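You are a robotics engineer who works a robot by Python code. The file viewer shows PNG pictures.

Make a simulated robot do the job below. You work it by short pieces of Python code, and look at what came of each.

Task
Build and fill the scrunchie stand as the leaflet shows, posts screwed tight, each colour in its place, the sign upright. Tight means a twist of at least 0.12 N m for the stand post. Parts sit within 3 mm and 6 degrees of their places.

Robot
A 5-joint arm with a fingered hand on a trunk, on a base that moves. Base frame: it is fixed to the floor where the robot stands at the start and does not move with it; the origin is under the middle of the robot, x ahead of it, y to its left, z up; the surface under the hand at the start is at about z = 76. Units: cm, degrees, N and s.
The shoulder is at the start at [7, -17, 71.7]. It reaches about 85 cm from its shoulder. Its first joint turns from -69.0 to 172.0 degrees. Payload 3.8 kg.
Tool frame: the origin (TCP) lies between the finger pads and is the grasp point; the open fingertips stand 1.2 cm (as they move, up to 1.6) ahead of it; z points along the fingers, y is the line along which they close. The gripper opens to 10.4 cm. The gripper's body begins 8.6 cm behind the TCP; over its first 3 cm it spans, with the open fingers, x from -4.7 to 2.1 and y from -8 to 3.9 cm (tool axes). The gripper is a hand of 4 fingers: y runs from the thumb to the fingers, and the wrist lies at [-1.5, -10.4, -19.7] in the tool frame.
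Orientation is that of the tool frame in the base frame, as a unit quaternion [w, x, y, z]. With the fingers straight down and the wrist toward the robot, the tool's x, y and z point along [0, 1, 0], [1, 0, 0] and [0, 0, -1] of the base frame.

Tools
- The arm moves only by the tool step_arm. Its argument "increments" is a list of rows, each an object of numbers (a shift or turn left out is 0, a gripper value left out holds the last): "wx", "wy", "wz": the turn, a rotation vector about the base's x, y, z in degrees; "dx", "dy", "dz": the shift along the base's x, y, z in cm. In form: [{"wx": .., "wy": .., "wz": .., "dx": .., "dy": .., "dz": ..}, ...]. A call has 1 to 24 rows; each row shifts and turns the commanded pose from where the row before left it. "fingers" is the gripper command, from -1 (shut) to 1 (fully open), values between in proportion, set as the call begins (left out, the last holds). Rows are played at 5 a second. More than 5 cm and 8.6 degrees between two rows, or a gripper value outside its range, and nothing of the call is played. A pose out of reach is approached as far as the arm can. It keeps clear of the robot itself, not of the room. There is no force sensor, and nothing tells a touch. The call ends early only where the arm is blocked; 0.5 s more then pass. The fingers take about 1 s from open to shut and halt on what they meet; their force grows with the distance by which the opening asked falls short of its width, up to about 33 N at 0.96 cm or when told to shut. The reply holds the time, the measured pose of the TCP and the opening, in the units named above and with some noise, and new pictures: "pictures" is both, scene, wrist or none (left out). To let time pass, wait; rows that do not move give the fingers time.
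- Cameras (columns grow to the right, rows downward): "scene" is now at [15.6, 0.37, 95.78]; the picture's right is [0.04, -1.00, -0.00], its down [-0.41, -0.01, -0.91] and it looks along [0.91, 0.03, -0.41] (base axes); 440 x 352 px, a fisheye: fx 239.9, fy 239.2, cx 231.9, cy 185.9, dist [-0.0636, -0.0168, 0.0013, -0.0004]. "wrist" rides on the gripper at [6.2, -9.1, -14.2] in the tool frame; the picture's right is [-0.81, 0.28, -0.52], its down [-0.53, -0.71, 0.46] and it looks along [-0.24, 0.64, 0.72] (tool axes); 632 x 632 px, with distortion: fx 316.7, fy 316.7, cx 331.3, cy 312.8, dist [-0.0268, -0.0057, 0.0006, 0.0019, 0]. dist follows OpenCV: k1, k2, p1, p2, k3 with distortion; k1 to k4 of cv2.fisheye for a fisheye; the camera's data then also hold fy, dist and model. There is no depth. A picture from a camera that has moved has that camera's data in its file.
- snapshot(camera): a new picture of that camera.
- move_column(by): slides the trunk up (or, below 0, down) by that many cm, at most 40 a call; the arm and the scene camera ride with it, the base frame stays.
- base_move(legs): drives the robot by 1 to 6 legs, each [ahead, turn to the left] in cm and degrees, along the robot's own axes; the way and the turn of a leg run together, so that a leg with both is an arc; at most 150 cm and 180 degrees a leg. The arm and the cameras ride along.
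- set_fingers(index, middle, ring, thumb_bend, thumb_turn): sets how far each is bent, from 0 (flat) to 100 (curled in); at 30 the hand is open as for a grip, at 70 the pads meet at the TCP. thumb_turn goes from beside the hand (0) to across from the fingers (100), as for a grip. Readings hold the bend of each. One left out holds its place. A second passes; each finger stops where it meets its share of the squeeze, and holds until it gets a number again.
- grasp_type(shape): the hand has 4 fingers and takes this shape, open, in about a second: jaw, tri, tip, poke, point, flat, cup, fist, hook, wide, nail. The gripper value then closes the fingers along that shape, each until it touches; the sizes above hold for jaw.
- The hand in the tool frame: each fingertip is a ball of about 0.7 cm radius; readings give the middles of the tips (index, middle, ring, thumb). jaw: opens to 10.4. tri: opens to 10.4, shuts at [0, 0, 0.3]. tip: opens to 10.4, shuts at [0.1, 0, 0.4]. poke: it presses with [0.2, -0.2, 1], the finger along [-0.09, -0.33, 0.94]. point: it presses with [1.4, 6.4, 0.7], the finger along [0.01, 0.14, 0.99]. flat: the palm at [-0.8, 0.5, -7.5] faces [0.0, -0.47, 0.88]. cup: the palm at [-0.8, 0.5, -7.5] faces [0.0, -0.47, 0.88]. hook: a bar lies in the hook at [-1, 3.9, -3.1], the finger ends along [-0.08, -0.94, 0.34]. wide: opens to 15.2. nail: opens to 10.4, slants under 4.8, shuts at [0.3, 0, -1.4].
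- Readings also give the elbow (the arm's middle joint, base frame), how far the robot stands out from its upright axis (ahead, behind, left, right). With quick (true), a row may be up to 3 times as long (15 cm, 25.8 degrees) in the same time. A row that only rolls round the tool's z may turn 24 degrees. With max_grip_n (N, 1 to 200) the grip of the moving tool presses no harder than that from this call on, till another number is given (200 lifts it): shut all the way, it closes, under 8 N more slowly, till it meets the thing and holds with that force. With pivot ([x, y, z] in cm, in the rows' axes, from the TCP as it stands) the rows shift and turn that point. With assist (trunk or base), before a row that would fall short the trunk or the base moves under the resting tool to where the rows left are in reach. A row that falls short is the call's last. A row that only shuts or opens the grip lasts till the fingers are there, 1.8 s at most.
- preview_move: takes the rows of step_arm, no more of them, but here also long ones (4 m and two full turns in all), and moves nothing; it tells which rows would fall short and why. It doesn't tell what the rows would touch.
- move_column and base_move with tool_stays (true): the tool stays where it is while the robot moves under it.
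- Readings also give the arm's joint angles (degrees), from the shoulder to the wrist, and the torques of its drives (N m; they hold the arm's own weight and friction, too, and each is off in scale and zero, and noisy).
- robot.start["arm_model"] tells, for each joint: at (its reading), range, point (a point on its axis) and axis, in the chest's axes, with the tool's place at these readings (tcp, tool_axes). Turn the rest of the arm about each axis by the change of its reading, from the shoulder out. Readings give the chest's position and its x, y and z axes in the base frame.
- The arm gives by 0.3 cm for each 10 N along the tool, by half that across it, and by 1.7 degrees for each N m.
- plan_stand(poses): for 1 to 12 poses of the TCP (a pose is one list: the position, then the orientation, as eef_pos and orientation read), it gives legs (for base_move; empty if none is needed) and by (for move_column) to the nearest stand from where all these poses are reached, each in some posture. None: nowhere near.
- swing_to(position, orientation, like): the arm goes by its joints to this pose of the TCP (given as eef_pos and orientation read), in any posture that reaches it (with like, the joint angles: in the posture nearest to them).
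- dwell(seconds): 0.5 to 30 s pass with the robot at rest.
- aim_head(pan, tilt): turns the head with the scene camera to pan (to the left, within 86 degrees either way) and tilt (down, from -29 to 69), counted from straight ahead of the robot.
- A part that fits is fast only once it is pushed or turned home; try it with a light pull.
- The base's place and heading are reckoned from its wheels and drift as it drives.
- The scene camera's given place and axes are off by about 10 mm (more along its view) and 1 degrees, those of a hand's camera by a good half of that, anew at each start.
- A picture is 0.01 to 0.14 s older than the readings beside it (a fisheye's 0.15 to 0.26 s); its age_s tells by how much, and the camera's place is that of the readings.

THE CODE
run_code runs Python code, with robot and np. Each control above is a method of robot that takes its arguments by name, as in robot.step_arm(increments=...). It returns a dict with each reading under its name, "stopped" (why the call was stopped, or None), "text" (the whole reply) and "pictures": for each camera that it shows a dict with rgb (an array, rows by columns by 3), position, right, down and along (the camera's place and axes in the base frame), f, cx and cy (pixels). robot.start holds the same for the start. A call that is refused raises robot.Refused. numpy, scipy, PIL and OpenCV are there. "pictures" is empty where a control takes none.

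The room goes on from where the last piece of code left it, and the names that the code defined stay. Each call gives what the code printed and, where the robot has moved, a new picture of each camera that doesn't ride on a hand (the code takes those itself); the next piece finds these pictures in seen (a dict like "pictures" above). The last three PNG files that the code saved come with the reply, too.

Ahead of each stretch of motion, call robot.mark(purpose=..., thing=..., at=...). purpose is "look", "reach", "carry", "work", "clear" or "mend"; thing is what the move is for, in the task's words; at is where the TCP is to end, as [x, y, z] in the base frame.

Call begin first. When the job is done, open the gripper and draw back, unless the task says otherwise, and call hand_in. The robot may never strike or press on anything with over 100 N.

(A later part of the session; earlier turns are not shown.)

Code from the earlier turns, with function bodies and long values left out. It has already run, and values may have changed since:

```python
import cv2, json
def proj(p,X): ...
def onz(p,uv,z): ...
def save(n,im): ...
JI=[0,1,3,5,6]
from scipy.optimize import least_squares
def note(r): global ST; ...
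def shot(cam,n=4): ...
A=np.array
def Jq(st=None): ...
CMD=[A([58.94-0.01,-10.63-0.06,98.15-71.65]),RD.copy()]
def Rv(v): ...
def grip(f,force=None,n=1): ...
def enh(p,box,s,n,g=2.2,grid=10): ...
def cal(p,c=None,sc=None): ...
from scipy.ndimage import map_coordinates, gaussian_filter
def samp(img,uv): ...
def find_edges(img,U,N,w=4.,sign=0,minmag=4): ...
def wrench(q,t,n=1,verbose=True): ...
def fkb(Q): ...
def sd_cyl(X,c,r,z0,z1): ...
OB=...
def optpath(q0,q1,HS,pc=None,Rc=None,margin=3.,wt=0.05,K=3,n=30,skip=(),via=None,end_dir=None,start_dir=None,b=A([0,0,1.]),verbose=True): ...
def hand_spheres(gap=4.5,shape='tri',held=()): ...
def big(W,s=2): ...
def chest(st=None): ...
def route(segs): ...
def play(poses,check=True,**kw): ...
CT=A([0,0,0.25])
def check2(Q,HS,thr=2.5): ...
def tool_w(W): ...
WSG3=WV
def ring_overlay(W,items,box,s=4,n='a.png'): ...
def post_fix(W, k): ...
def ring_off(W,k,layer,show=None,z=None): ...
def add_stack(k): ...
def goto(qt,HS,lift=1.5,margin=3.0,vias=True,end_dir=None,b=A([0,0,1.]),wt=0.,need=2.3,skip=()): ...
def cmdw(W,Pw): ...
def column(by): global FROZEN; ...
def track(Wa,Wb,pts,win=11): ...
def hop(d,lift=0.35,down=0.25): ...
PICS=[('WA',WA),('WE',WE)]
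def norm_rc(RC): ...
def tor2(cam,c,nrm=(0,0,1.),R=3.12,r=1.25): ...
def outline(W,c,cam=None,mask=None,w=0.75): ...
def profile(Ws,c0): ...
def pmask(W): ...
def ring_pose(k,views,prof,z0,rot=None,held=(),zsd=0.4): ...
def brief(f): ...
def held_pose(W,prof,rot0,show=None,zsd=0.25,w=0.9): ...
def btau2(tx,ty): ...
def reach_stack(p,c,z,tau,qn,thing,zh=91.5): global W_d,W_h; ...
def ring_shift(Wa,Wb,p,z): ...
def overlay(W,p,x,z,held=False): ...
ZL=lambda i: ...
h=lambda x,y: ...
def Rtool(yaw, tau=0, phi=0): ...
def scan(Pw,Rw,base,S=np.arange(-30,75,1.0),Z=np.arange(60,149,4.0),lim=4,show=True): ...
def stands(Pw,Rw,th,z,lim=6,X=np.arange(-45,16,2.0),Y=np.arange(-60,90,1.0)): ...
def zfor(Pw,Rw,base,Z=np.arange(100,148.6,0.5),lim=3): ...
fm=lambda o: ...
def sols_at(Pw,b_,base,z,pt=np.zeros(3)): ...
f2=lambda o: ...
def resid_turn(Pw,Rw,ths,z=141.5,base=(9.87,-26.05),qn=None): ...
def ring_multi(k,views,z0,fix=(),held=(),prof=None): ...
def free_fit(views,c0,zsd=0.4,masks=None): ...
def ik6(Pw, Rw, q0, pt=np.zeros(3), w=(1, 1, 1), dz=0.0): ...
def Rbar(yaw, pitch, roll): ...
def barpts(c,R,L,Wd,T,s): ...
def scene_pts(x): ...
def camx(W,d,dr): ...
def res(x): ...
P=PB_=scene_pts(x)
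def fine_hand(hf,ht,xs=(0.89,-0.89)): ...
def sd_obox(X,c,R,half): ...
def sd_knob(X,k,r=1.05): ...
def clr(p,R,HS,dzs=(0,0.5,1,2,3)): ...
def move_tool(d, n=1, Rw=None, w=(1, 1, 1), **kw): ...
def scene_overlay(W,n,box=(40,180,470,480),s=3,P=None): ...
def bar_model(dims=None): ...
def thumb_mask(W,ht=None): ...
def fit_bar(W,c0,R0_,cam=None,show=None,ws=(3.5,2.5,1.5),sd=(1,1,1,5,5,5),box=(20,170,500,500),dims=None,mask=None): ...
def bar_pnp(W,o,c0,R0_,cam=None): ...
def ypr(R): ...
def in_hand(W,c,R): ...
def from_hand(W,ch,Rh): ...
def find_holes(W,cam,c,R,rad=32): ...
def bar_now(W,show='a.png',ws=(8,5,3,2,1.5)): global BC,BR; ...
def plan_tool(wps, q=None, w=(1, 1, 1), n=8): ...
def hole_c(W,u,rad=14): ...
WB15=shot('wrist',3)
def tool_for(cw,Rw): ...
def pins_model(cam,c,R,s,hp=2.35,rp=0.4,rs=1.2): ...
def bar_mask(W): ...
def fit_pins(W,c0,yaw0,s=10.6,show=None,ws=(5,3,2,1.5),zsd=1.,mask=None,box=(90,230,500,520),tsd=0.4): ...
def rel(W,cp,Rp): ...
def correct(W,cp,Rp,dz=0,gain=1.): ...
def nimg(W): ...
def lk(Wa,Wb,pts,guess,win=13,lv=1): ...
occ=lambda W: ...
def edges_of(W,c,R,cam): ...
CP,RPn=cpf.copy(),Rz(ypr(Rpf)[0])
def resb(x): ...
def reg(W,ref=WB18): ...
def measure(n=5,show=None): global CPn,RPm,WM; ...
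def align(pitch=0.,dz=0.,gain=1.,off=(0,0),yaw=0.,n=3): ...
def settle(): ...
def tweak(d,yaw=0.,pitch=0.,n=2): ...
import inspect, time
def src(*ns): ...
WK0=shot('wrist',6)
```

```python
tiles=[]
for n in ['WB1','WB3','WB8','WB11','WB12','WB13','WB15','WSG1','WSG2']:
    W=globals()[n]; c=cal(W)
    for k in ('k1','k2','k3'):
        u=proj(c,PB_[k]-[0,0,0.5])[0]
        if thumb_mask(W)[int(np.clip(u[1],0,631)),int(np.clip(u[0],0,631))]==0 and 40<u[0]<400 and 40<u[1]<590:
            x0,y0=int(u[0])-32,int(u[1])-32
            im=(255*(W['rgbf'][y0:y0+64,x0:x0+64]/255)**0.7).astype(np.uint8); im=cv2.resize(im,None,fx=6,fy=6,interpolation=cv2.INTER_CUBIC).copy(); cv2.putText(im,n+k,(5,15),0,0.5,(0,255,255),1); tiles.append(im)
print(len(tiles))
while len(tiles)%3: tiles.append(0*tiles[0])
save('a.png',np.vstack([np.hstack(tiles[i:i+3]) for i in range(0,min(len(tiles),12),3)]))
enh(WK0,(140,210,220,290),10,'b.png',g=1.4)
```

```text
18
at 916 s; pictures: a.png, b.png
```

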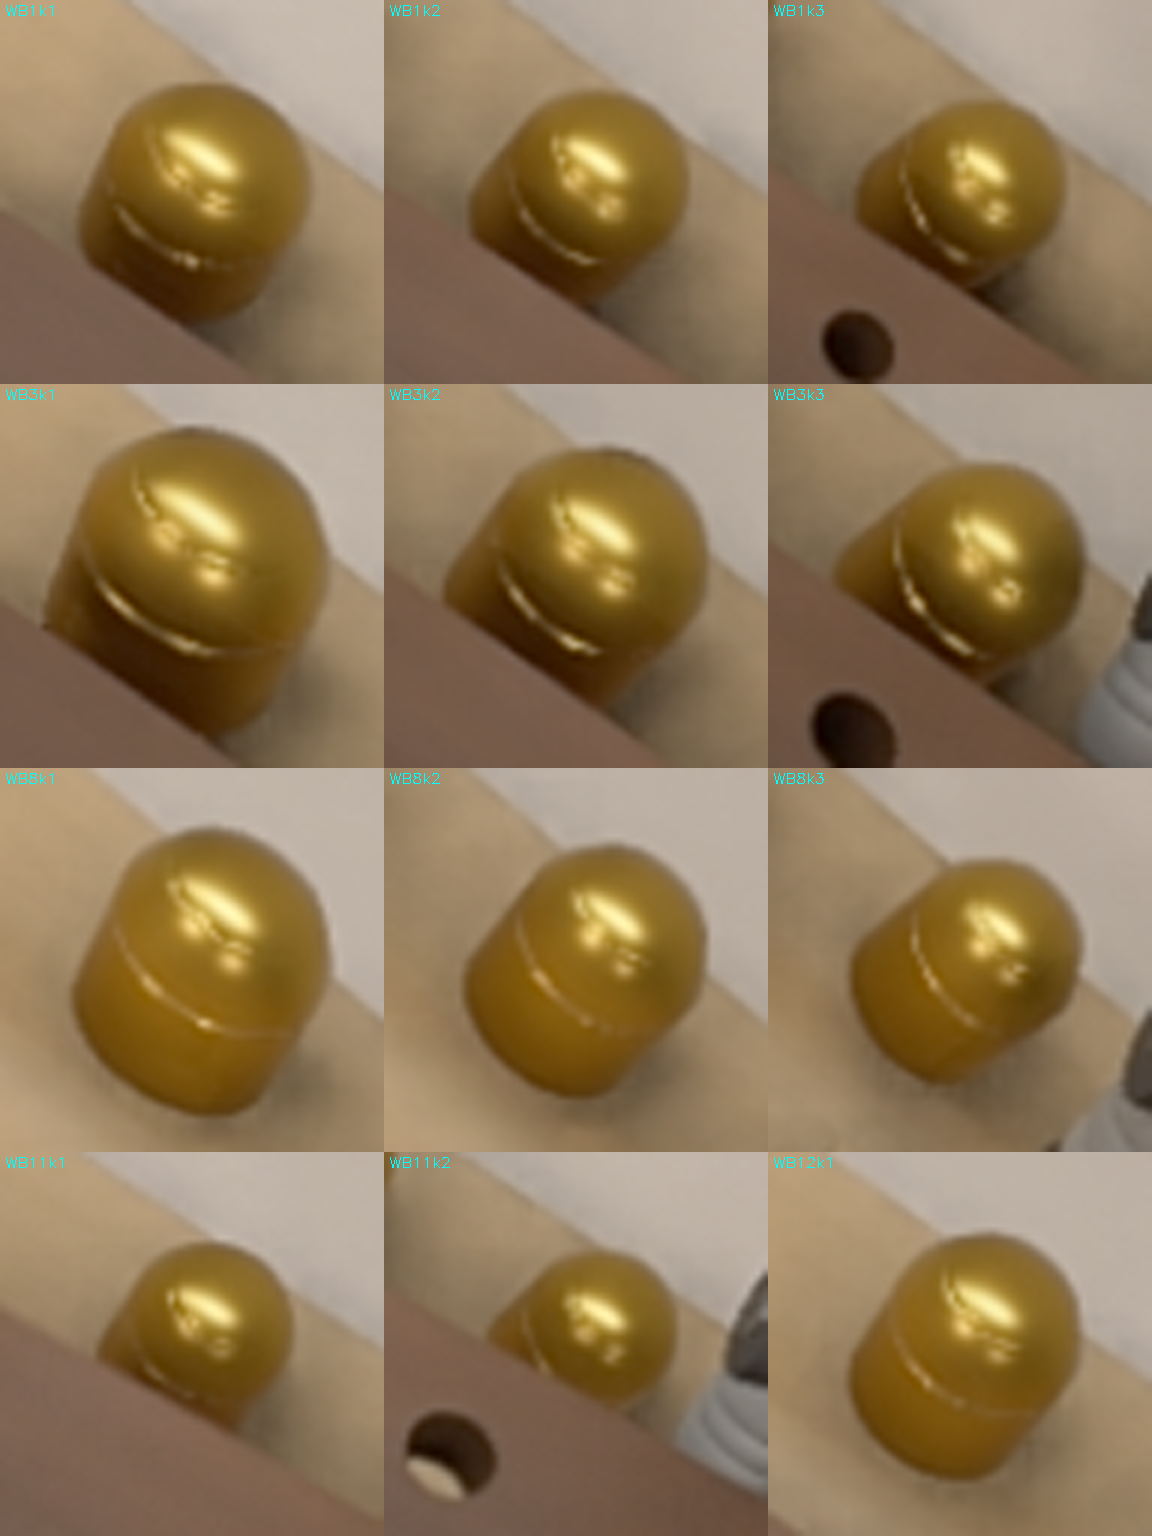

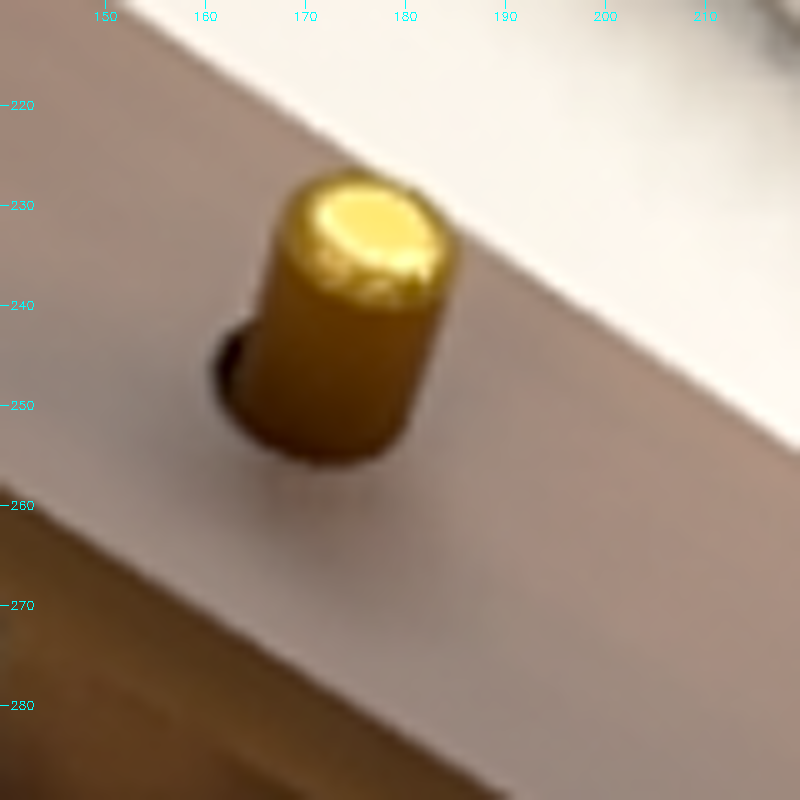

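```python
KS=dict(r=1.05,hc=1.8,hd=1.05,ch=0.05)
_az=np.radians(np.arange(0,360,4.))
def knob_pts(c,R,r,hc,hd,ch):
    a=np.radians(np.linspace(0,90,16)); prof=np.r_[[[r-ch,0],[r,ch]],np.c_[r*np.cos(a),hc+hd*np.sin(a)]]
    P=np.stack([prof[:,0,None]*np.cos(_az),prof[:,0,None]*np.sin(_az),prof[:,1,None]+0*_az],-1).reshape(-1,3); return A(c)+P@R.T
def hull_samples(u,step=1.5):
    H=u[cv2.convexHull(u.astype(np.float32),returnPoints=False)[:,0]]; H=np.vstack([H,H[:1]]); s=np.r_[0,np.cumsum(np.linalg.norm(np.diff(H,axis=0),axis=1))]
    at=lambda t:np.c_[np.interp(t%s[-1],s,H[:,0]),np.interp(t%s[-1],s,H[:,1])]; t=np.arange(0,s[-1],step); U=at(t); T=at(t+1.2)-at(t-1.2); N=np.c_[T[:,1],-T[:,0]]; N/=np.linalg.norm(N,axis=1,keepdims=True)
    N*=np.sign(((U-U.mean(0))*N).sum(1))[:,None]; return U,N
def brass(W):
    im=gaussian_filter(W['rgbf'],(0.4,0.4,0)); return im
def knob_edges(W,cam,X,w,mask=None):
    U,N=hull_samples(proj(cam,X)); img=brass(W); E,ok=find_edges(img,U,N,w,minmag=3)
    ins=samp(img,(E-2.0*N)[:,None])[:,0]; out=samp(img,(E+2.0*N)[:,None])[:,0]
    sat=lambda v:1-v[:,2]/np.maximum(v[:,0],1); ok&=(sat(ins)>0.5)&(sat(ins)-sat(out)>0.12)&(ins[:,1]/np.maximum(ins[:,0],1)>0.5)
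    if mask is not None: Ui=np.clip(E.round().astype(int),0,631); ok&=mask[Ui[:,1],Ui[:,0]]==0
    return E,N,ok
def knob_res(cam,X,E,N): return (E*N).sum(1)-(proj(cam,X)@N.T).max(0)
def tile(W,cam,X,E=None,ok=None,s=7,half=32,lab=''):
    U,_=hull_samples(proj(cam,X),3); x0,y0=(U.mean(0)-half).astype(int)
    im=cv2.resize((255*(W['rgbf'][y0:y0+2*half,x0:x0+2*half]/255)**0.7).astype(np.uint8),None,fx=s,fy=s,interpolation=cv2.INTER_CUBIC).copy(); P=lambda u:(int((u[0]-x0+.5)*s),int((u[1]-y0+.5)*s))
    for u in U: cv2.circle(im,P(u),1,(0,255,255),-1)
    if E is not None:
        for u in E[ok]: cv2.circle(im,P(u),1,(255,0,0),-1)
    cv2.putText(im,lab,(5,15),0,0.5,(0,255,255),1); return im
# joint fit: every view has its own camera shift of small size; knobs stand on the board
views=[(n,k) for n in ('WB8','WB9','WB10','WB12','WB13','WB14') for k in ('k1','k2','k3')]
vs=[]
for n,k in views:
    W=globals()[n]; u=proj(cal(W),PB_[k]-[0,0,0.5])[0]; m=cv2.dilate(thumb_mask(W),np.ones((25,25),np.uint8))
    if 40<u[0]<400 and m[int(u[1]),int(u[0])]==0: vs.append((n,k))
print(vs)
x=np.r_[[1.05,1.8,1.05,0.05],np.concatenate([PB_[k][:2] for n,k in vs])]
for w in (4,2.5,1.5):
    D=[knob_edges(globals()[n],cal(globals()[n]),knob_pts([*x[4+2*i:6+2*i],76.75],np.eye(3),*x[:4]),w) for i,(n,k) in enumerate(vs)]; cams=[cal(globals()[n]) for n,k in vs]
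    so=least_squares(lambda y:np.concatenate([knob_res(cams[i],knob_pts([*y[4+2*i:6+2*i],76.75],np.eye(3),*y[:4]),E[ok],N[ok])/0.25 for i,(E,N,ok) in enumerate(D)]+[[(y[3]-0.05)/0.02]]),x,loss='cauchy',diff_step=1e-4); x=so.x
print(x[:4].round(3),np.median(abs(so.fun))*0.25)
for i,v in enumerate(vs): print(v,x[4+2*i:6+2*i].round(2),D[i][2].sum())
T=[tile(globals()[n],cams[i],knob_pts([*x[4+2*i:6+2*i],76.75],np.eye(3),*x[:4]),D[i][0],D[i][2],s=6,lab=n+k) for i,(n,k) in enumerate(vs)][:9]
while len(T)%3: T.append(0*T[0])
save('a.png',np.vstack([np.hstack(T[i:i+3]) for i in range(0,len(T),3)]))
```

```text
[('WB8', 'k1'), ('WB8', 'k2'), ('WB8', 'k3'), ('WB9', 'k1'), ('WB9', 'k2'), ('WB9', 'k3'), ('WB10', 'k1'), ('WB10', 'k2'), ('WB10', 'k3'), ('WB12', 'k1'), ('WB13', 'k1'), ('WB14', 'k1')]
[1.094 1.477 1.081 0.05 ] 0.11856686522776272
('WB8', 'k1') [ 82.6 -16.9] 94
('WB8', 'k2') [ 83.04 -21.43] 85
('WB8', 'k3') [ 83.49 -25.96] 79
('WB9', 'k1') [ 82.55 -16.9 ] 94
('WB9', 'k2') [ 82.97 -21.42] 85
('WB9', 'k3') [ 83.42 -25.95] 79
('WB10', 'k1') [ 82.54 -16.73] 82
('WB10', 'k2') [ 82.97 -21.25] 75
('WB10', 'k3') [ 83.41 -25.79] 70
('WB12', 'k1') [ 82.59 -16.93] 83
('WB13', 'k1') [ 82.56 -16.9 ] 80
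('WB14', 'k1') [ 82.56 -16.91] 80
at 916 s; pictures: a.png
```

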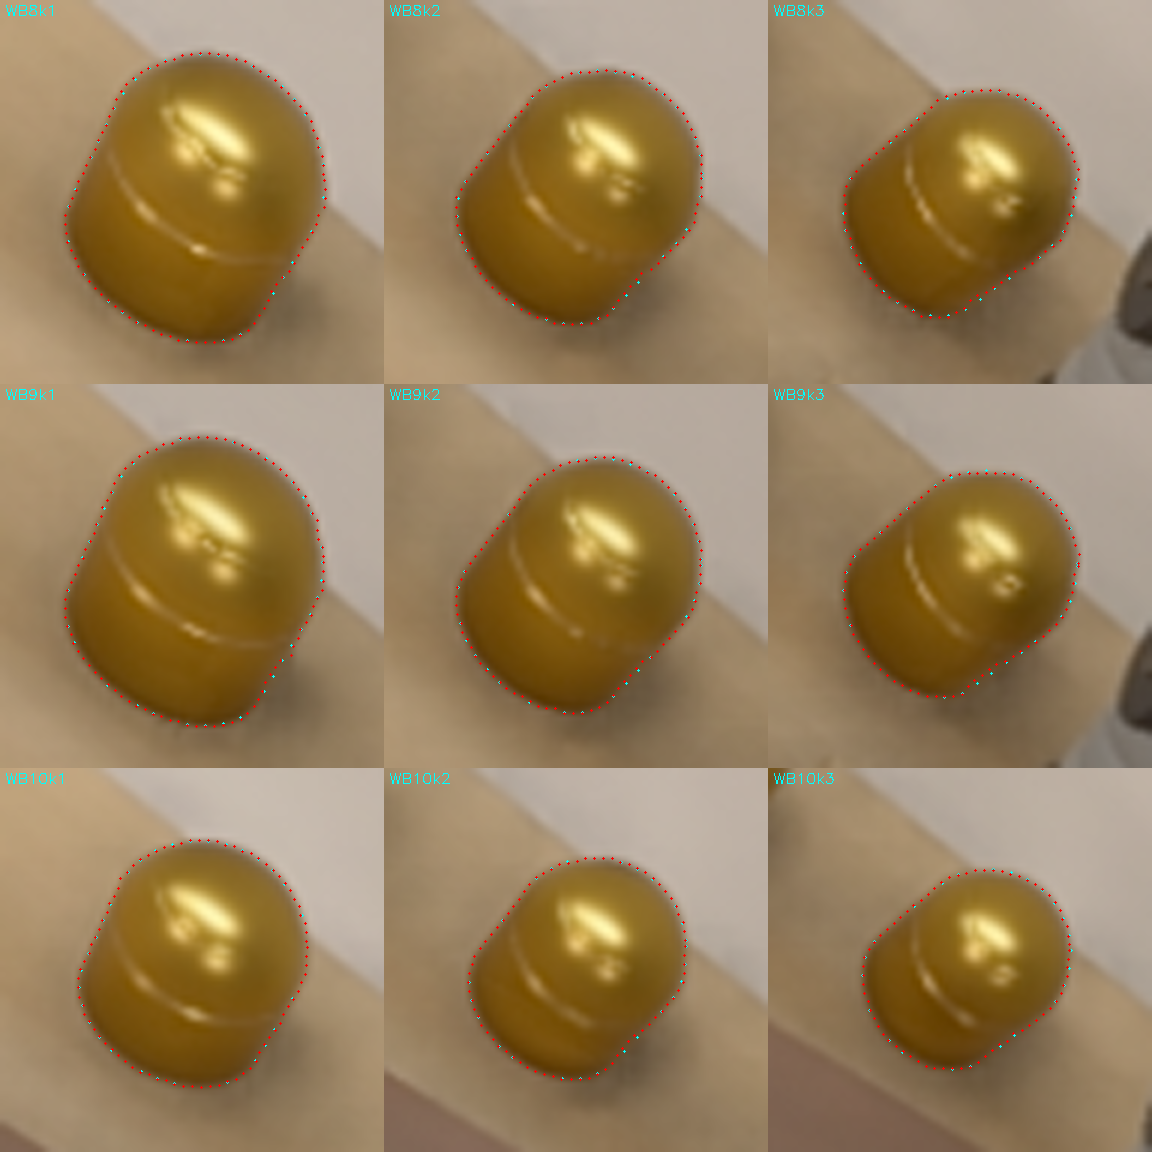

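```python
KS=dict(r=1.094,hc=1.477,hd=1.081,ch=0.05)
KP={'k1':A([82.56,-16.91,76.75]),'k2':A([82.98,-21.42,76.75]),'k3':A([83.42,-25.95,76.75])}
PIN={n:CP+RPn@A([0,s,0])+[0,0,1.03] for n,s in (('L',10.6),('M',0),('R',-10.6))}; print(PIN)
OB['bar']=lambda X:sd_obox(X,CP+[0,0,0.53],RPn,A([1.4,13.1,0.5]))
for n in 'LMR': OB['pin'+n]=(lambda n:lambda X:sd_cyl(X,PIN[n][:2],0.4,89.5,91.0))(n)
for k in KP: OB['n'+k]=(lambda k:lambda X:sd_cyl(X,KP[k][:2],1.1,76.75,79.3))(k)
base=(9.87,-26.1,104.55); KZ=1.35
for k in KP:
    for z in (132,133,134,135,135.4,136,137):
        print(k,z,[(round(a),q.round(0).tolist()) for a,q,s in sols_at(KP[k]+[0,0,KZ],A([0,0,1.]),base,z)])
for n in 'LMR':
    for z in (134,135,136,137,138,139,140,141,142):
        print(n,z,[(round(a),q.round(0).tolist()) for a,q,s in sols_at(PIN[n]+[0,0,KZ],A([0,0,1.]),base,z)])
print(CT)
```

```text
{'L': array([44.4398056 , 31.68333578, 89.54642928]), 'M': array([45.45577057, 21.13213608, 89.54642928]), 'R': array([46.47173555, 10.58093638, 89.54642928])}
k1 132 [(10, [-62.0, 56.0, 49.0, -6.0, 141.0])]
k1 133 [(12, [-58.0, 54.0, 45.0, -3.0, 135.0])]
k1 134 [(14, [-54.0, 52.0, 40.0, 0.0, 130.0])]
k1 135 [(17, [-49.0, 50.0, 33.0, 5.0, 123.0])]
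k1 135.4 [(19, [-46.0, 49.0, 28.0, 9.0, 119.0]), (25, [-41.0, 48.0, 19.0, 18.0, 111.0])]
k1 136 []
k1 137 []
k2 132 []
k2 133 [(7, [-59.0, 51.0, 41.0, -1.0, 138.0])]
k2 134 [(9, [-55.0, 49.0, 36.0, 2.0, 133.0])]
k2 135 [(12, [-48.0, 47.0, 27.0, 8.0, 126.0])]
k2 135.4 []
k2 136 []
k2 137 []
k3 132 [(1, [-62.0, 49.0, 40.0, -0.0, 144.0])]
k3 133 [(3, [-57.0, 48.0, 34.0, 3.0, 138.0])]
k3 134 [(6, [-51.0, 46.0, 25.0, 9.0, 131.0])]
k3 135 []
k3 135.4 []
k3 136 []
k3 137 []
L 134 [(29, [11.0, 36.0, 91.0, -91.0, 72.0])]
L 135 [(30, [10.0, 35.0, 90.0, -88.0, 71.0])]
L 136 [(32, [9.0, 35.0, 89.0, -86.0, 71.0])]
L 137 [(34, [8.0, 35.0, 88.0, -83.0, 69.0])]
L 138 [(36, [8.0, 34.0, 86.0, -80.0, 68.0])]
L 139 [(37, [7.0, 34.0, 85.0, -78.0, 67.0])]
L 140 [(39, [7.0, 34.0, 84.0, -75.0, 66.0])]
L 141 [(41, [6.0, 33.0, 82.0, -72.0, 65.0])]
L 142 [(42, [6.0, 33.0, 81.0, -69.0, 64.0])]
M 134 [(133, [-55.0, 96.0, 92.0, 14.0, 73.0])]
M 135 [(117, [-53.0, 92.0, 98.0, -1.0, 83.0])]
M 136 []
M 137 [(-1, [-1.0, 36.0, 99.0, -108.0, 103.0])]
M 138 [(8, [-4.0, 37.0, 101.0, -102.0, 98.0])]
M 139 [(15, [-7.0, 37.0, 101.0, -96.0, 94.0])]
M 140 [(21, [-9.0, 38.0, 101.0, -90.0, 91.0])]
M 141 [(26, [-10.0, 38.0, 100.0, -85.0, 87.0])]
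M 142 [(30, [-12.0, 38.0, 99.0, -80.0, 85.0])]
R 134 []
R 135 []
R 136 []
R 137 [(55, [-58.0, 78.0, 123.0, -61.0, 120.0])]
R 138 [(55, [-54.0, 71.0, 121.0, -60.0, 112.0])]
R 139 [(55, [-51.0, 66.0, 119.0, -59.0, 106.0])]
R 140 [(54, [-48.0, 61.0, 117.0, -59.0, 101.0]), (141, [-61.0, 84.0, 93.0, 18.0, 53.0])]
R 141 [(51, [-44.0, 56.0, 116.0, -62.0, 98.0]), (130, [-59.0, 79.0, 95.0, 10.0, 57.0])]
R 142 [(38, [-37.0, 48.0, 114.0, -72.0, 99.0]), (119, [-56.0, 73.0, 98.0, 1.0, 62.0])]
[0.   0.   0.25]
at 916 s; pictures: none, as the robot has not moved
```

```python
robot.mark(purpose='clear',thing='top bar',at=[45.5,21.1,93.1])
column(4.0); pc,Rc=chest(); print(pc,ST['eef_pos'],ST['chest position'])
HS0=hand_spheres(3.6,'tri')
def zdown_q(P,z,qn):
    S=sols_at(P,A([0,0,1.]),(pc[0],pc[1],104.55),z); a,q,s=min(S,key=lambda s:np.abs(s[1]-A(qn)).max()); return a,q
a,qk=zdown_q(KP['k1']+[0,0,KZ],134,[-54,52,40,0,130]); print(a,qk)
q0=ik6(pc+Rc@CMD[0],Rc@CMD[1],Jq())[0]
Q=optpath(q0,qk,HS0,margin=3.,wt=0.02,start_dir=[0,-0.5,1],end_dir=[0.3,-0.2,-0.6]); check2(Q,HS0)
p,R,_=fkb(A(Q)); print((pc+p@Rc.T)[::9].round(1)); ps=route([(Q,4.0)]); print(len(ps))
```

```text
[  9.87 -26.1  139.4 ] [45.34, 21.12, 93.01] [9.83, -26.03, 139.31]
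14.049494202999597 [-54.0062475   51.78151545  39.83186562   0.18583151 129.86425134]
gaps {'leaf': 5.9, 'table': 6.0, 'pM': 1.8, 'pR': 2.9, 'board': 5.7, 'kR': 4.7, 'kL': 8.0, 'kM': 5.1, 'rest': 5.6, 'nk1': 3.4, 'nk2': 4.6, 'bar': 2.7, 'pinM': 1.9, 'pinR': 2.8} max tilt 17.0 len 55.0
  gaps {'pM': 1.8, 'pinM': 1.9} zmax 94.5
[[ 45.6  21.   93.1]
 [ 46.5  19.3  94.4]
 [ 49.   15.8  94.3]
 [ 52.4  11.6  93.4]
 [ 56.2   7.1  92.1]
 [ 60.3   2.6  90.3]
 [ 64.8  -1.7  88.2]
 [ 69.6  -5.9  86.2]
 [ 74.5 -10.   84.9]
 [ 78.8 -13.5  84.2]
 [ 81.6 -16.   83.9]
 [ 82.6 -16.9  83.5]]
19
at 917 s; pictures: scene
```

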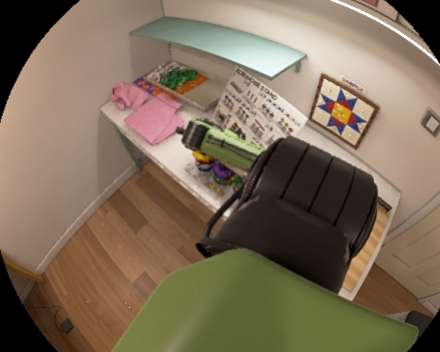

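```python
WK1=shot('wrist',6); save('a.png',big(WK1))
robot.mark(purpose='reach',thing='first brass knob',at=[82.6,-16.9,78.1])
play(ps,fingers=-0.32); settle(); print(ST['eef_pos'],ST['finger_gap'],Jq())
WK2=shot('wrist',6); save('b.png',big(WK2))
```

```text
[82.35, -16.88, 83.44] 3.4 [-55.7  52.3  42.1  -0.9 131.2]
at 921 s; pictures: scene, a.png, b.png
```

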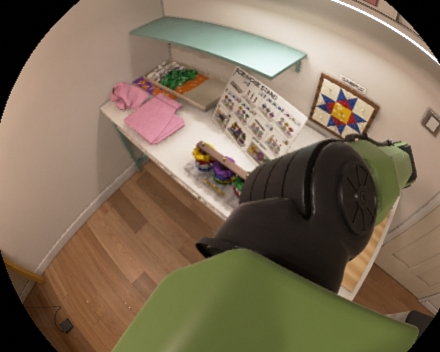

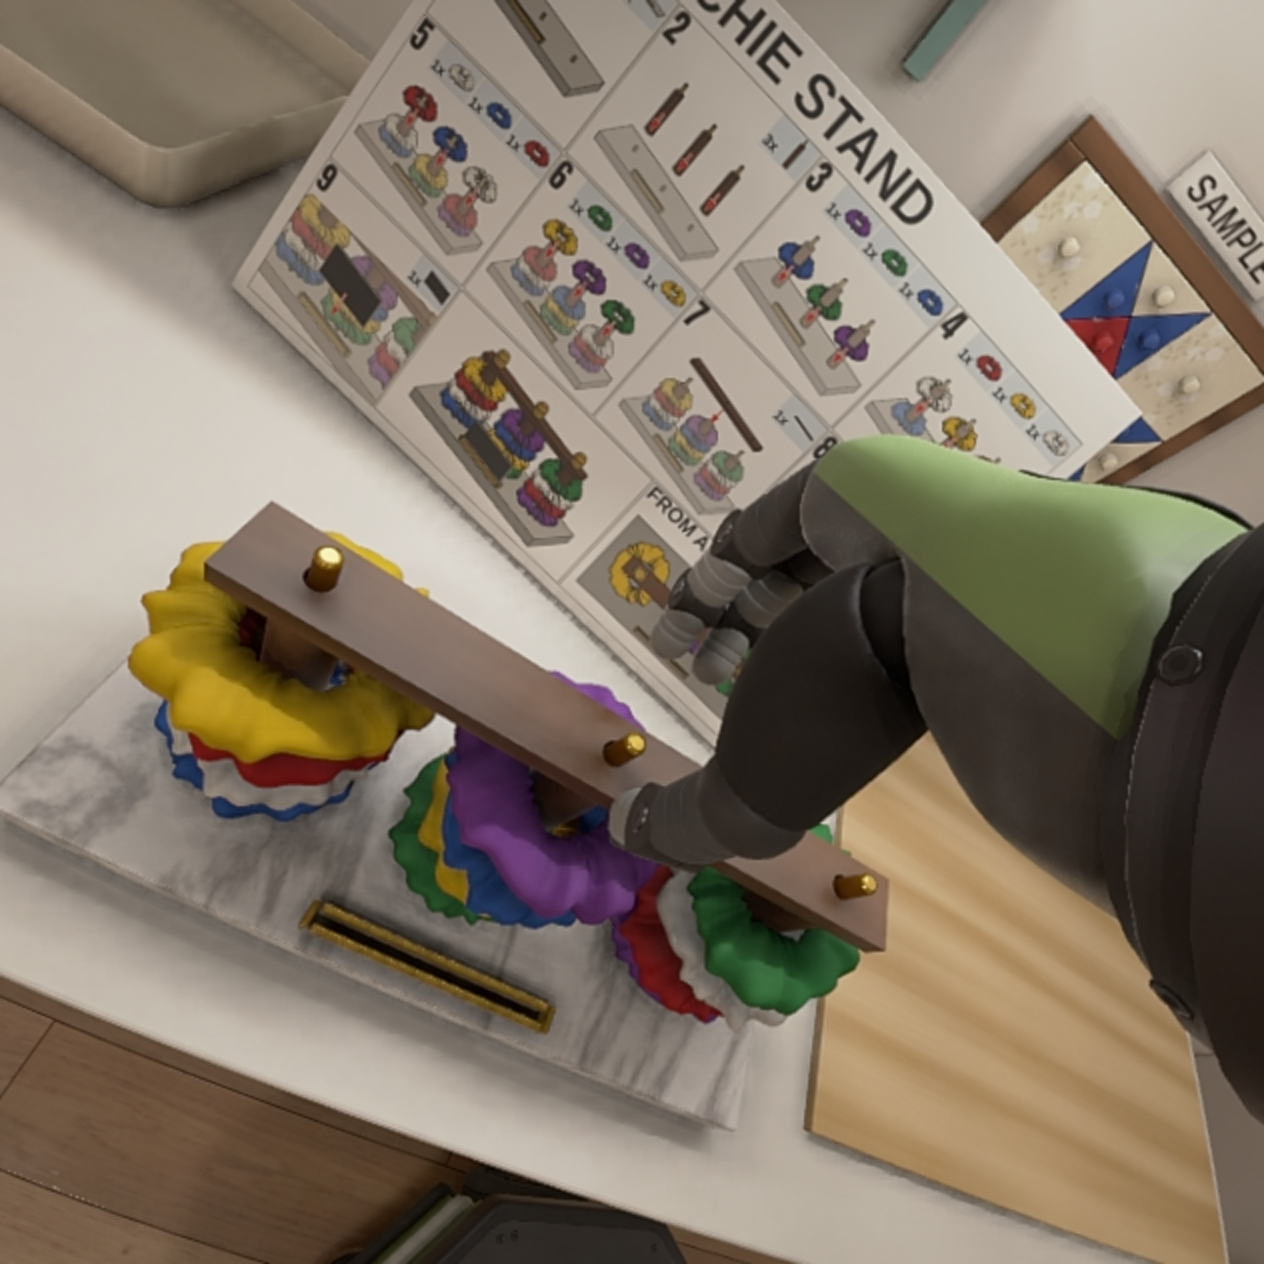

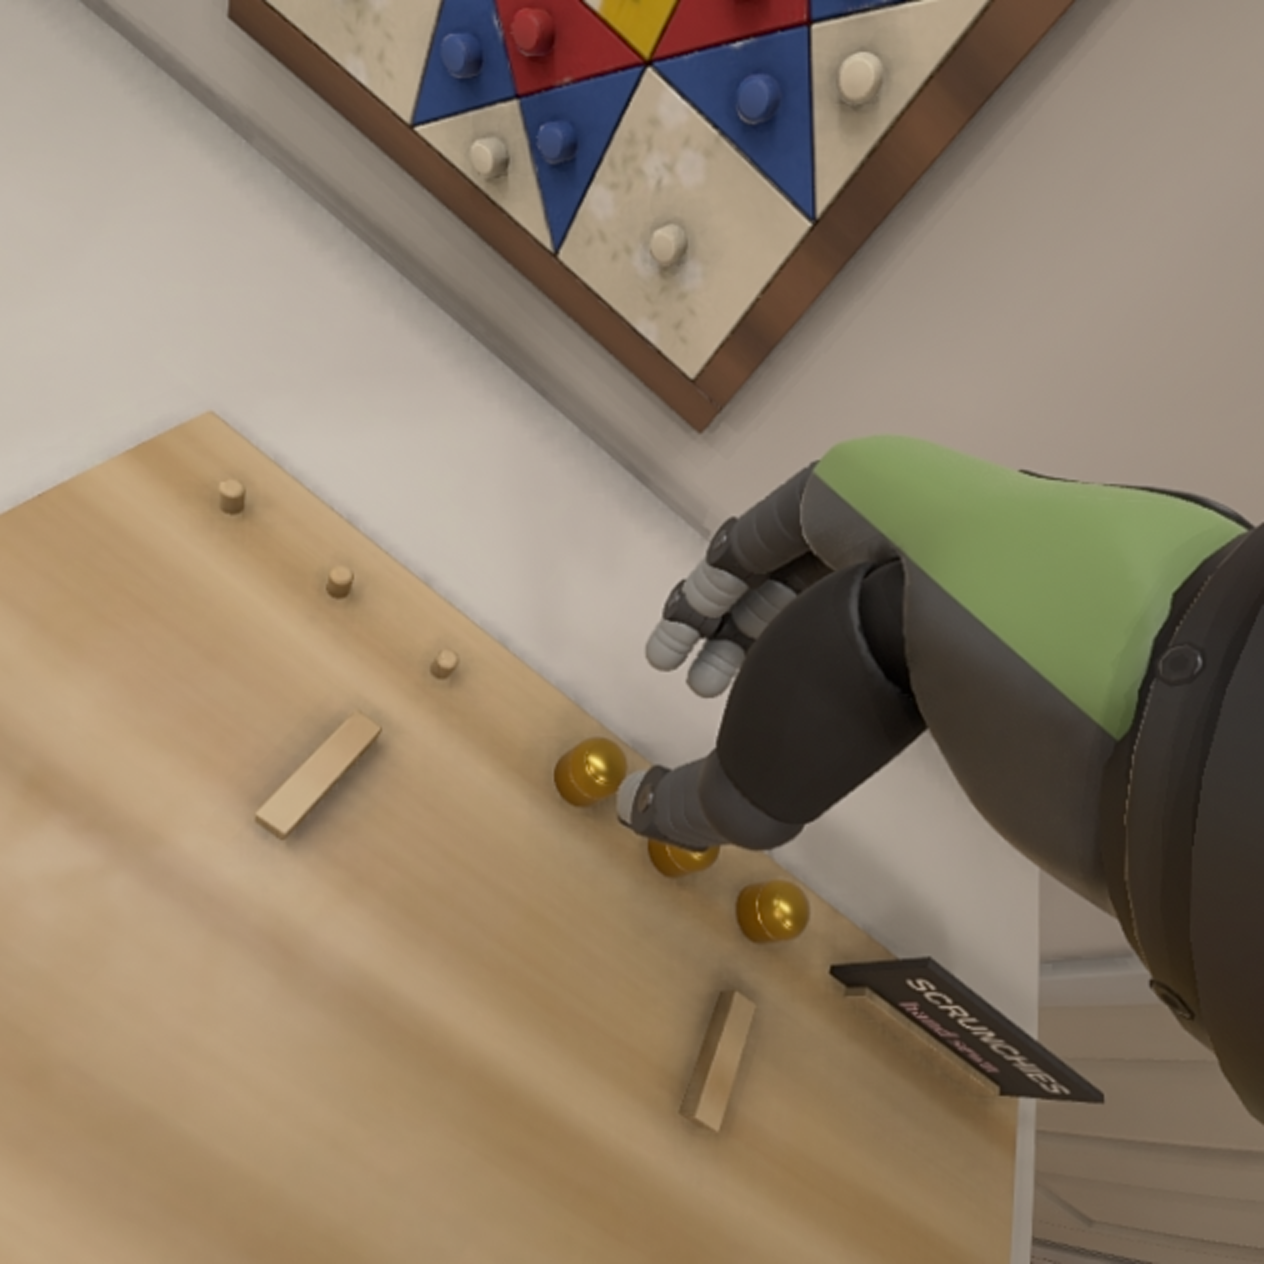

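```python
def fit_knob(W,c,R=np.eye(3),sd=(1,1,1e-3,1e-3,1e-3),ws=(6,3,2,1.5),show=None,mask=None,verbose=True,cam=None):
    cam=cal(W) if cam is None else cam; x=np.zeros(5); sd=A(sd,float); geo=lambda y:(A(c)+y[:3],Rv(np.radians([y[3],y[4],0]))@R)
    for w in ws:
        E,N,ok=knob_edges(W,cam,knob_pts(*geo(x),**KS),w,mask)
        so=least_squares(lambda y:np.r_[knob_res(cam,knob_pts(*geo(y*sd),**KS),E[ok],N[ok])/0.2,y*2],x/sd,loss='cauchy',diff_step=None,jac='3-point'); x=so.x*sd
    cc,RR=geo(x)
    if verbose: print('  knob',cc.round(2),'tilt',x[3:].round(1),'n',ok.sum(),'mad',(np.median(abs(so.fun[:-5]))*0.2).round(2))
    if show: save(show,tile(W,cam,knob_pts(cc,RR,**KS),E,ok,s=12,half=36))
    return cc,RR
c1,_=fit_knob(WK2,KP['k1'],show='a.png'); c1z,_=fit_knob(WK2,c1,sd=(1,1,1,1e-3,1e-3)); c3,_=fit_knob(WK2,KP['k3']); fit_knob(WK2,c3,sd=(1,1,1,1e-3,1e-3))
pt,Rt=tool_w(WK2); print(pt.round(2),np.degrees(Rt[:,2]).round(1),ypr(Rt) if 0 else '',in_hand(WK2,c1,np.eye(3))[0].round(2),ST['fingertips'])
print((pc+Rc@CMD[0]).round(2),np.degrees((Rc@CMD[1])[:,2]).round(1))
print(onz(cal(WK2),[h(735,990),h(755,1000),h(680,1110),h(708,1130)],77.62).round(2))
```

```text
knob [ 82.53 -16.93  76.75] tilt [ 0. -0.] n 75 mad 0.2
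  knob [ 82.68 -16.97  76.47] tilt [0. 0.] n 74 mad 0.13
  knob [ 83.44 -25.97  76.75] tilt [ 0. -0.] n 75 mad 0.13
  knob [ 83.47 -26.    76.7 ] tilt [ 0. -0.] n 75 mad 0.14
[ 82.39 -16.88  83.5 ] [ -0.4  -0.1 -57.3]  [-0.08  0.16  6.75] [[0.95, 2.52, 0.39], [-0.9, 2.46, 0.4], [-2.55, -0.65, -5.62], [0.01, -2.58, 0.26]]
[ 82.56 -16.89  83.5 ] [ -0.    0.  -57.3]
[[ 80.1  -25.88  77.62]
 [ 80.32 -26.78  77.62]
 [ 75.97 -25.74  77.62]
 [ 76.06 -26.93  77.62]]
at 921 s; pictures: a.png
```

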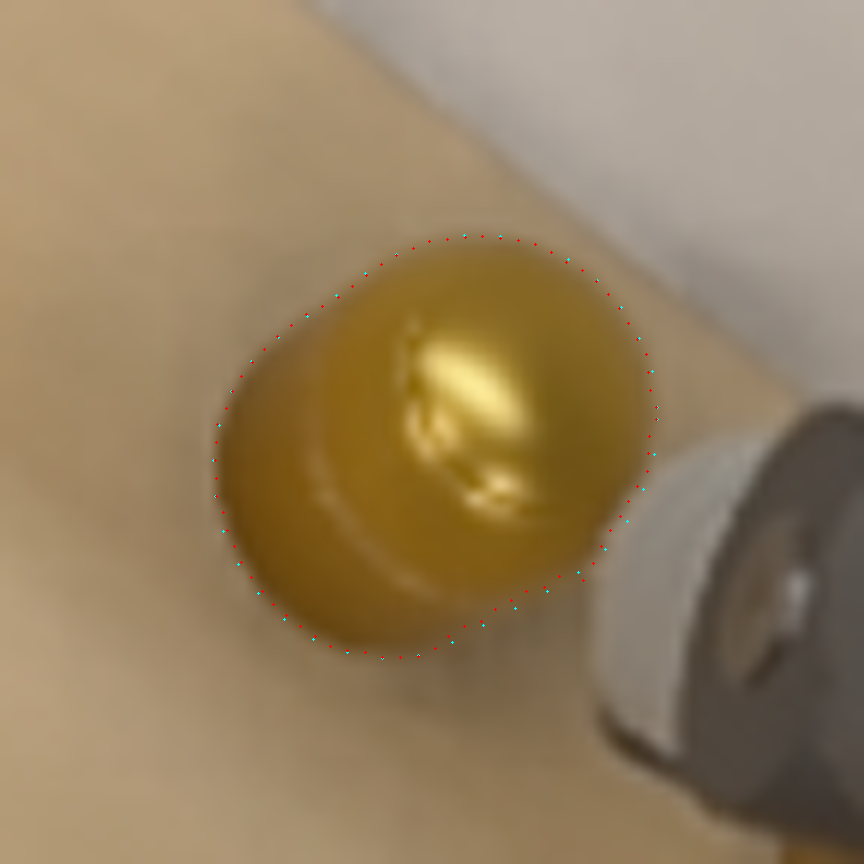

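```python
column(-5.4); pc,Rc=chest(); print(ST['eef_pos'],ST['chest position'],wrench(Jq(),A(ST['joint torques'])[JI])[0][:3].round(1))
WK3=shot('wrist',8); save('b.png',big(WK3))
cK,_=fit_knob(WK3,c1,show='a.png',mask=thumb_mask(WK3)); cz,_=fit_knob(WK3,c1,sd=(1,1,1,1e-3,1e-3),mask=thumb_mask(WK3)); print(in_hand(WK3,cK,np.eye(3))[0].round(2),in_hand(WK3,cz,np.eye(3))[0].round(2),tool_w(WK3)[0].round(2))
```

```text
[82.23, -16.85, 78.07] [10.01, -26.14, 134.08] [-0.6 -0.8 -1. ]
  knob [ 82.57 -16.91  76.75] tilt [-0.  0.] n 37 mad 0.12
  knob [ 82.58 -16.91  76.74] tilt [0. 0.] n 37 mad 0.1
[-0.11  0.18  1.33] [-0.11  0.19  1.34] [ 82.37 -16.85  78.08]
at 923 s; pictures: scene, b.png, a.png
```

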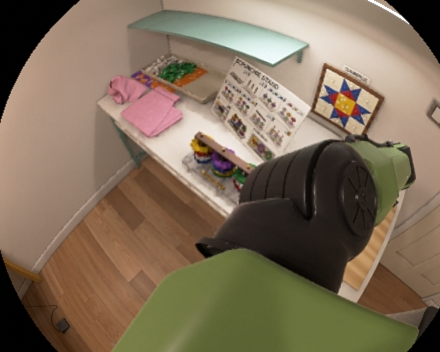

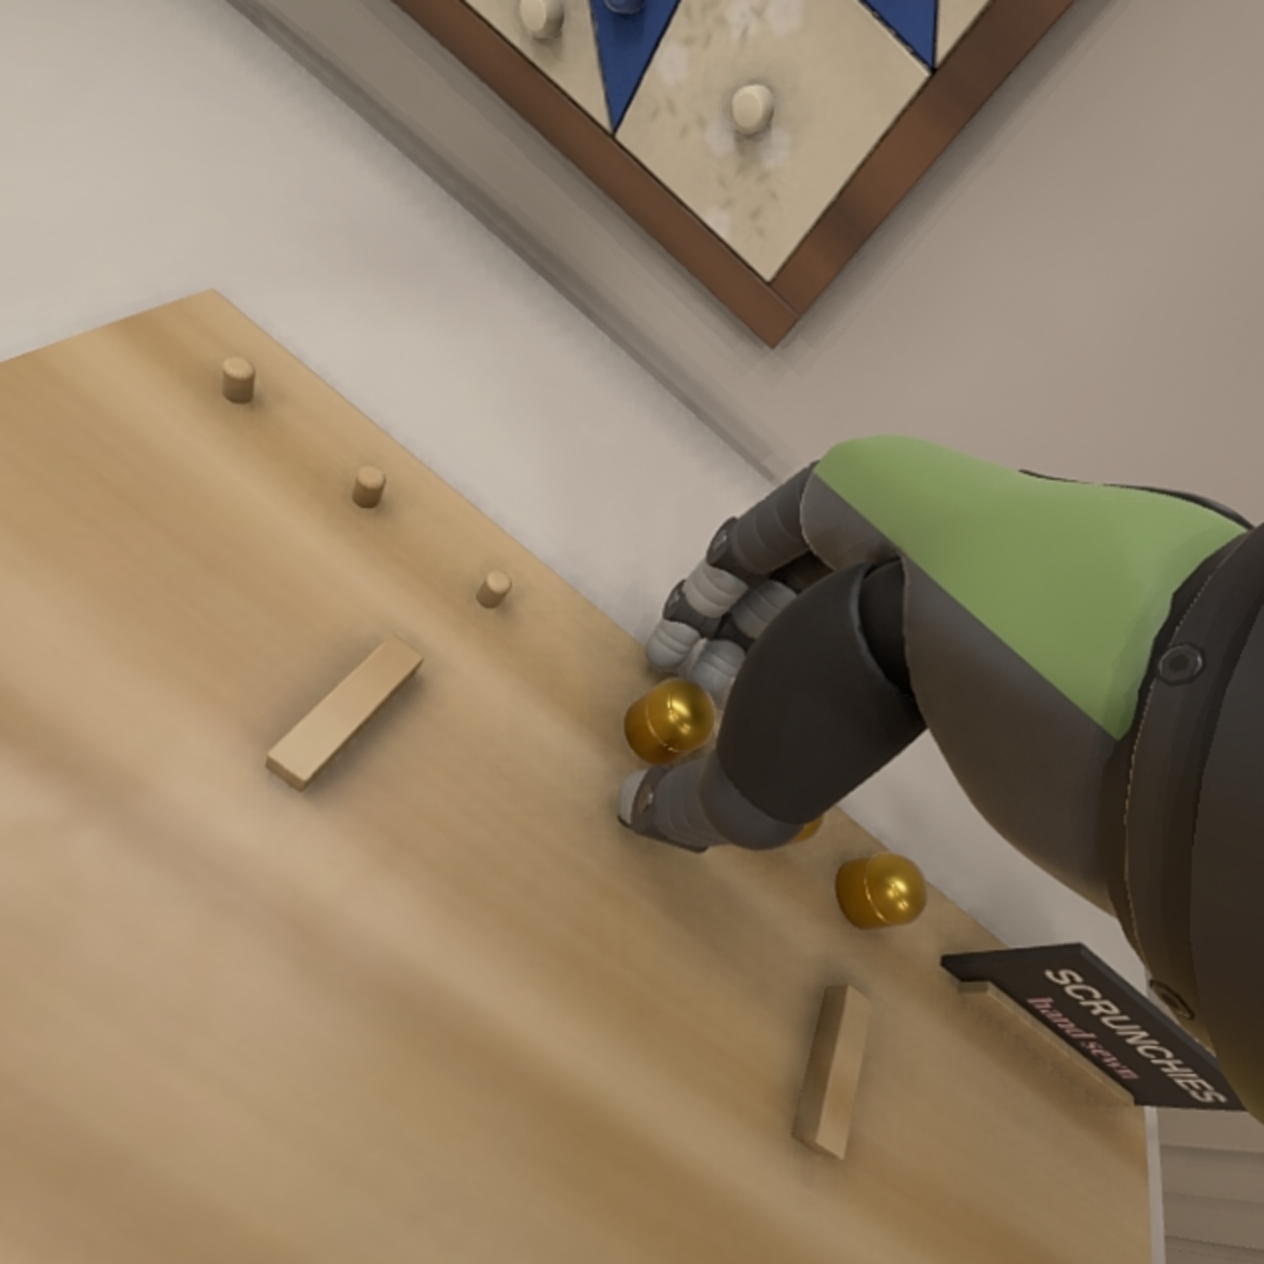

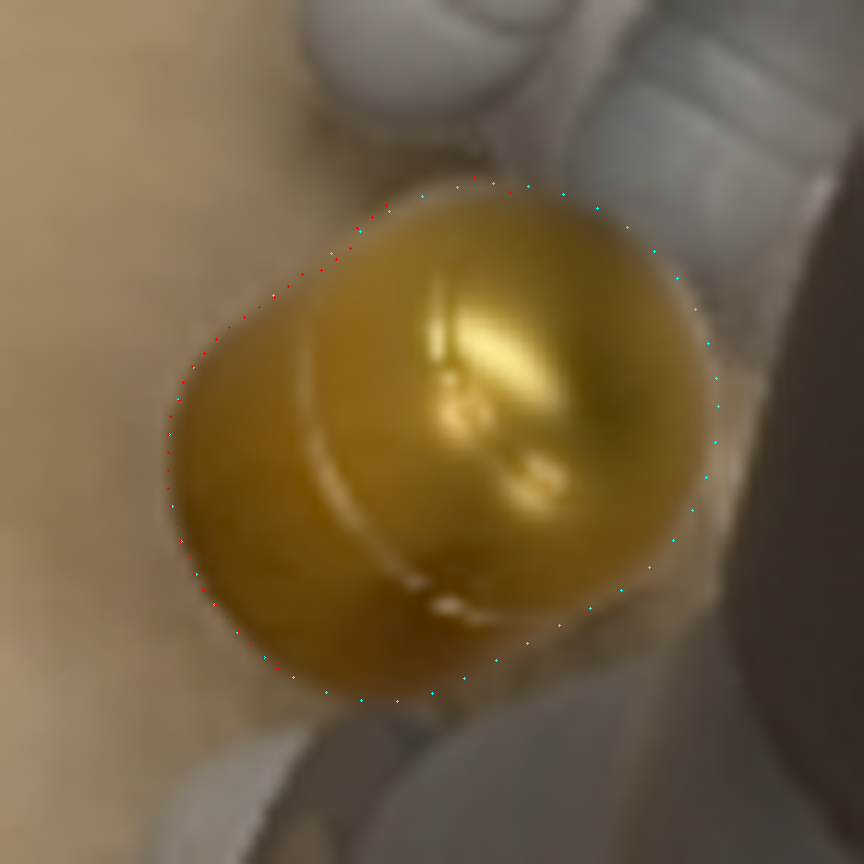

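```python
grip(-0.73,22); print(ST['finger_gap'],ST['fingertips'],ST['eef_pos'],wrench(Jq(),A(ST['joint torques'])[JI])[0][:3].round(1))
WK4=shot('wrist',8); enh(WK4,(295,310,375,410),10,'a.png',g=1.4)
```

```text
1.65 [[0.87, 1.27, 0.37], [-1.03, 1.34, 0.45], [-2.44, -0.74, -5.86], [-0.02, -1.56, 0.18]] [82.21, -16.94, 78.07] [-0.4 -1.8 -3.2]
at 924 s; pictures: scene, a.png
```

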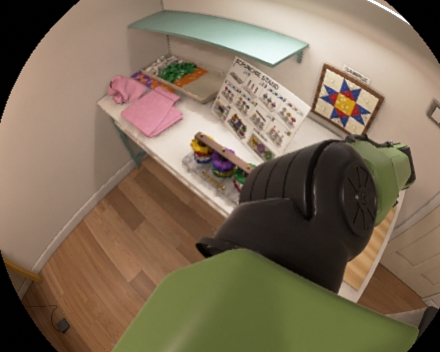

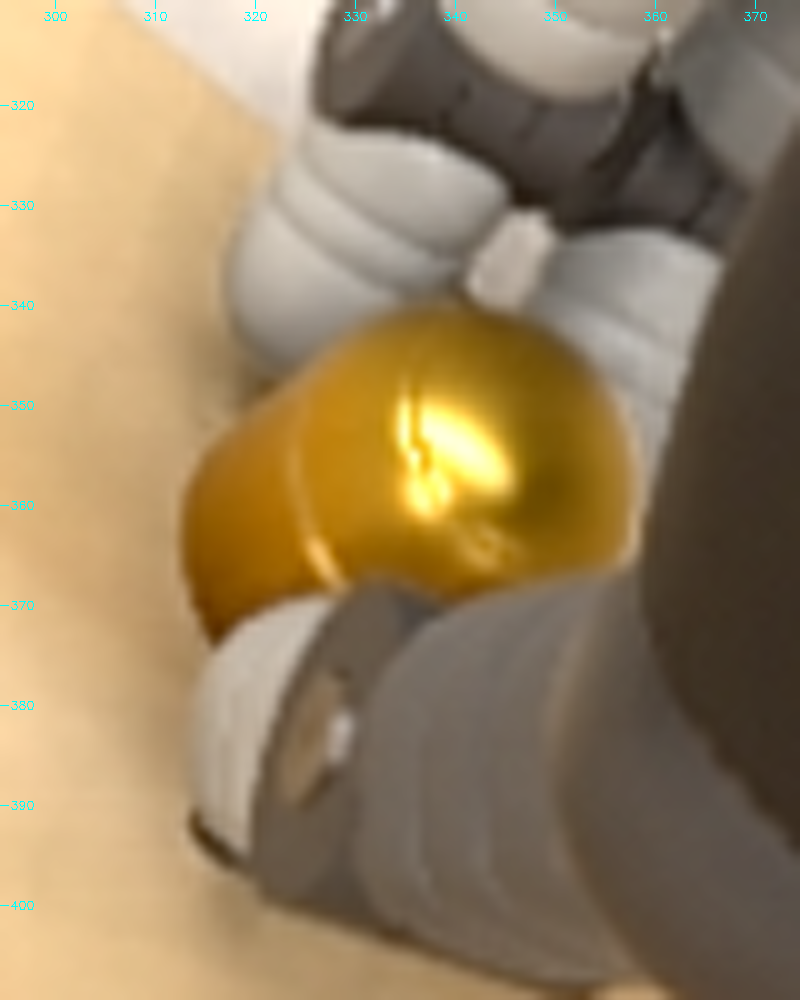

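```python
def kmask(W):
    # thumb occluder: everything below the first grey run under the knob, right of its tip
    m=np.zeros((632,632),np.uint8); cv2.fillPoly(m,[A([[312,376],[318,368],[330,364],[345,365],[357,363],[358,350],[363,335],[380,335],[380,410],[310,410]],np.int32)],1); return m
c4,R4=fit_knob(WK4,cK,mask=kmask(WK4)); print(in_hand(WK4,c4,R4)[0].round(2))
c4,R4=fit_knob(WK4,cK,sd=(1,1,0.03,5,5),mask=kmask(WK4)); print(in_hand(WK4,c4,R4)[0].round(2))
robot.mark(purpose='carry',thing='first brass knob to the left pin',at=[44.4,31.7,90.9])
column(3.5); pc,Rc=chest(); print(ST['finger_gap'],ST['fingertips'],ST['eef_pos'])
WK5=shot('wrist',8); save('b.png',big(WK5)); ch,Rh=in_hand(WK4,c4,R4)
c5,R5=fit_knob(WK5,*from_hand(WK5,ch,Rh),sd=(1,1,0.03,5,5),mask=kmask(WK5),show='a.png'); print(in_hand(WK5,c5,R5)[0].round(2),np.degrees(in_hand(WK5,c5,R5)[1][:,2]).round(1))
```

```text
knob [ 82.45 -17.02  76.75] tilt [-0.  0.] n 49 mad 0.3
[-0.17  0.12  1.28]
  knob [ 82.46 -17.04  76.75] tilt [-2.1 -0.6] n 49 mad 0.24
[-0.2   0.13  1.28]
1.51 [[0.96, 1.44, 0.43], [-0.97, 1.4, 0.36], [-2.44, -0.55, -6.36], [-0.03, -1.67, 0.21]] [82.38, -16.76, 81.5]
  knob [ 82.4  -17.03  80.18] tilt [ 1.3 -1.2] n 49 mad 0.12
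[-0.17  0.02  1.29] [  1.3  -1.8 -57.3]
at 925 s; pictures: scene, b.png, a.png
```

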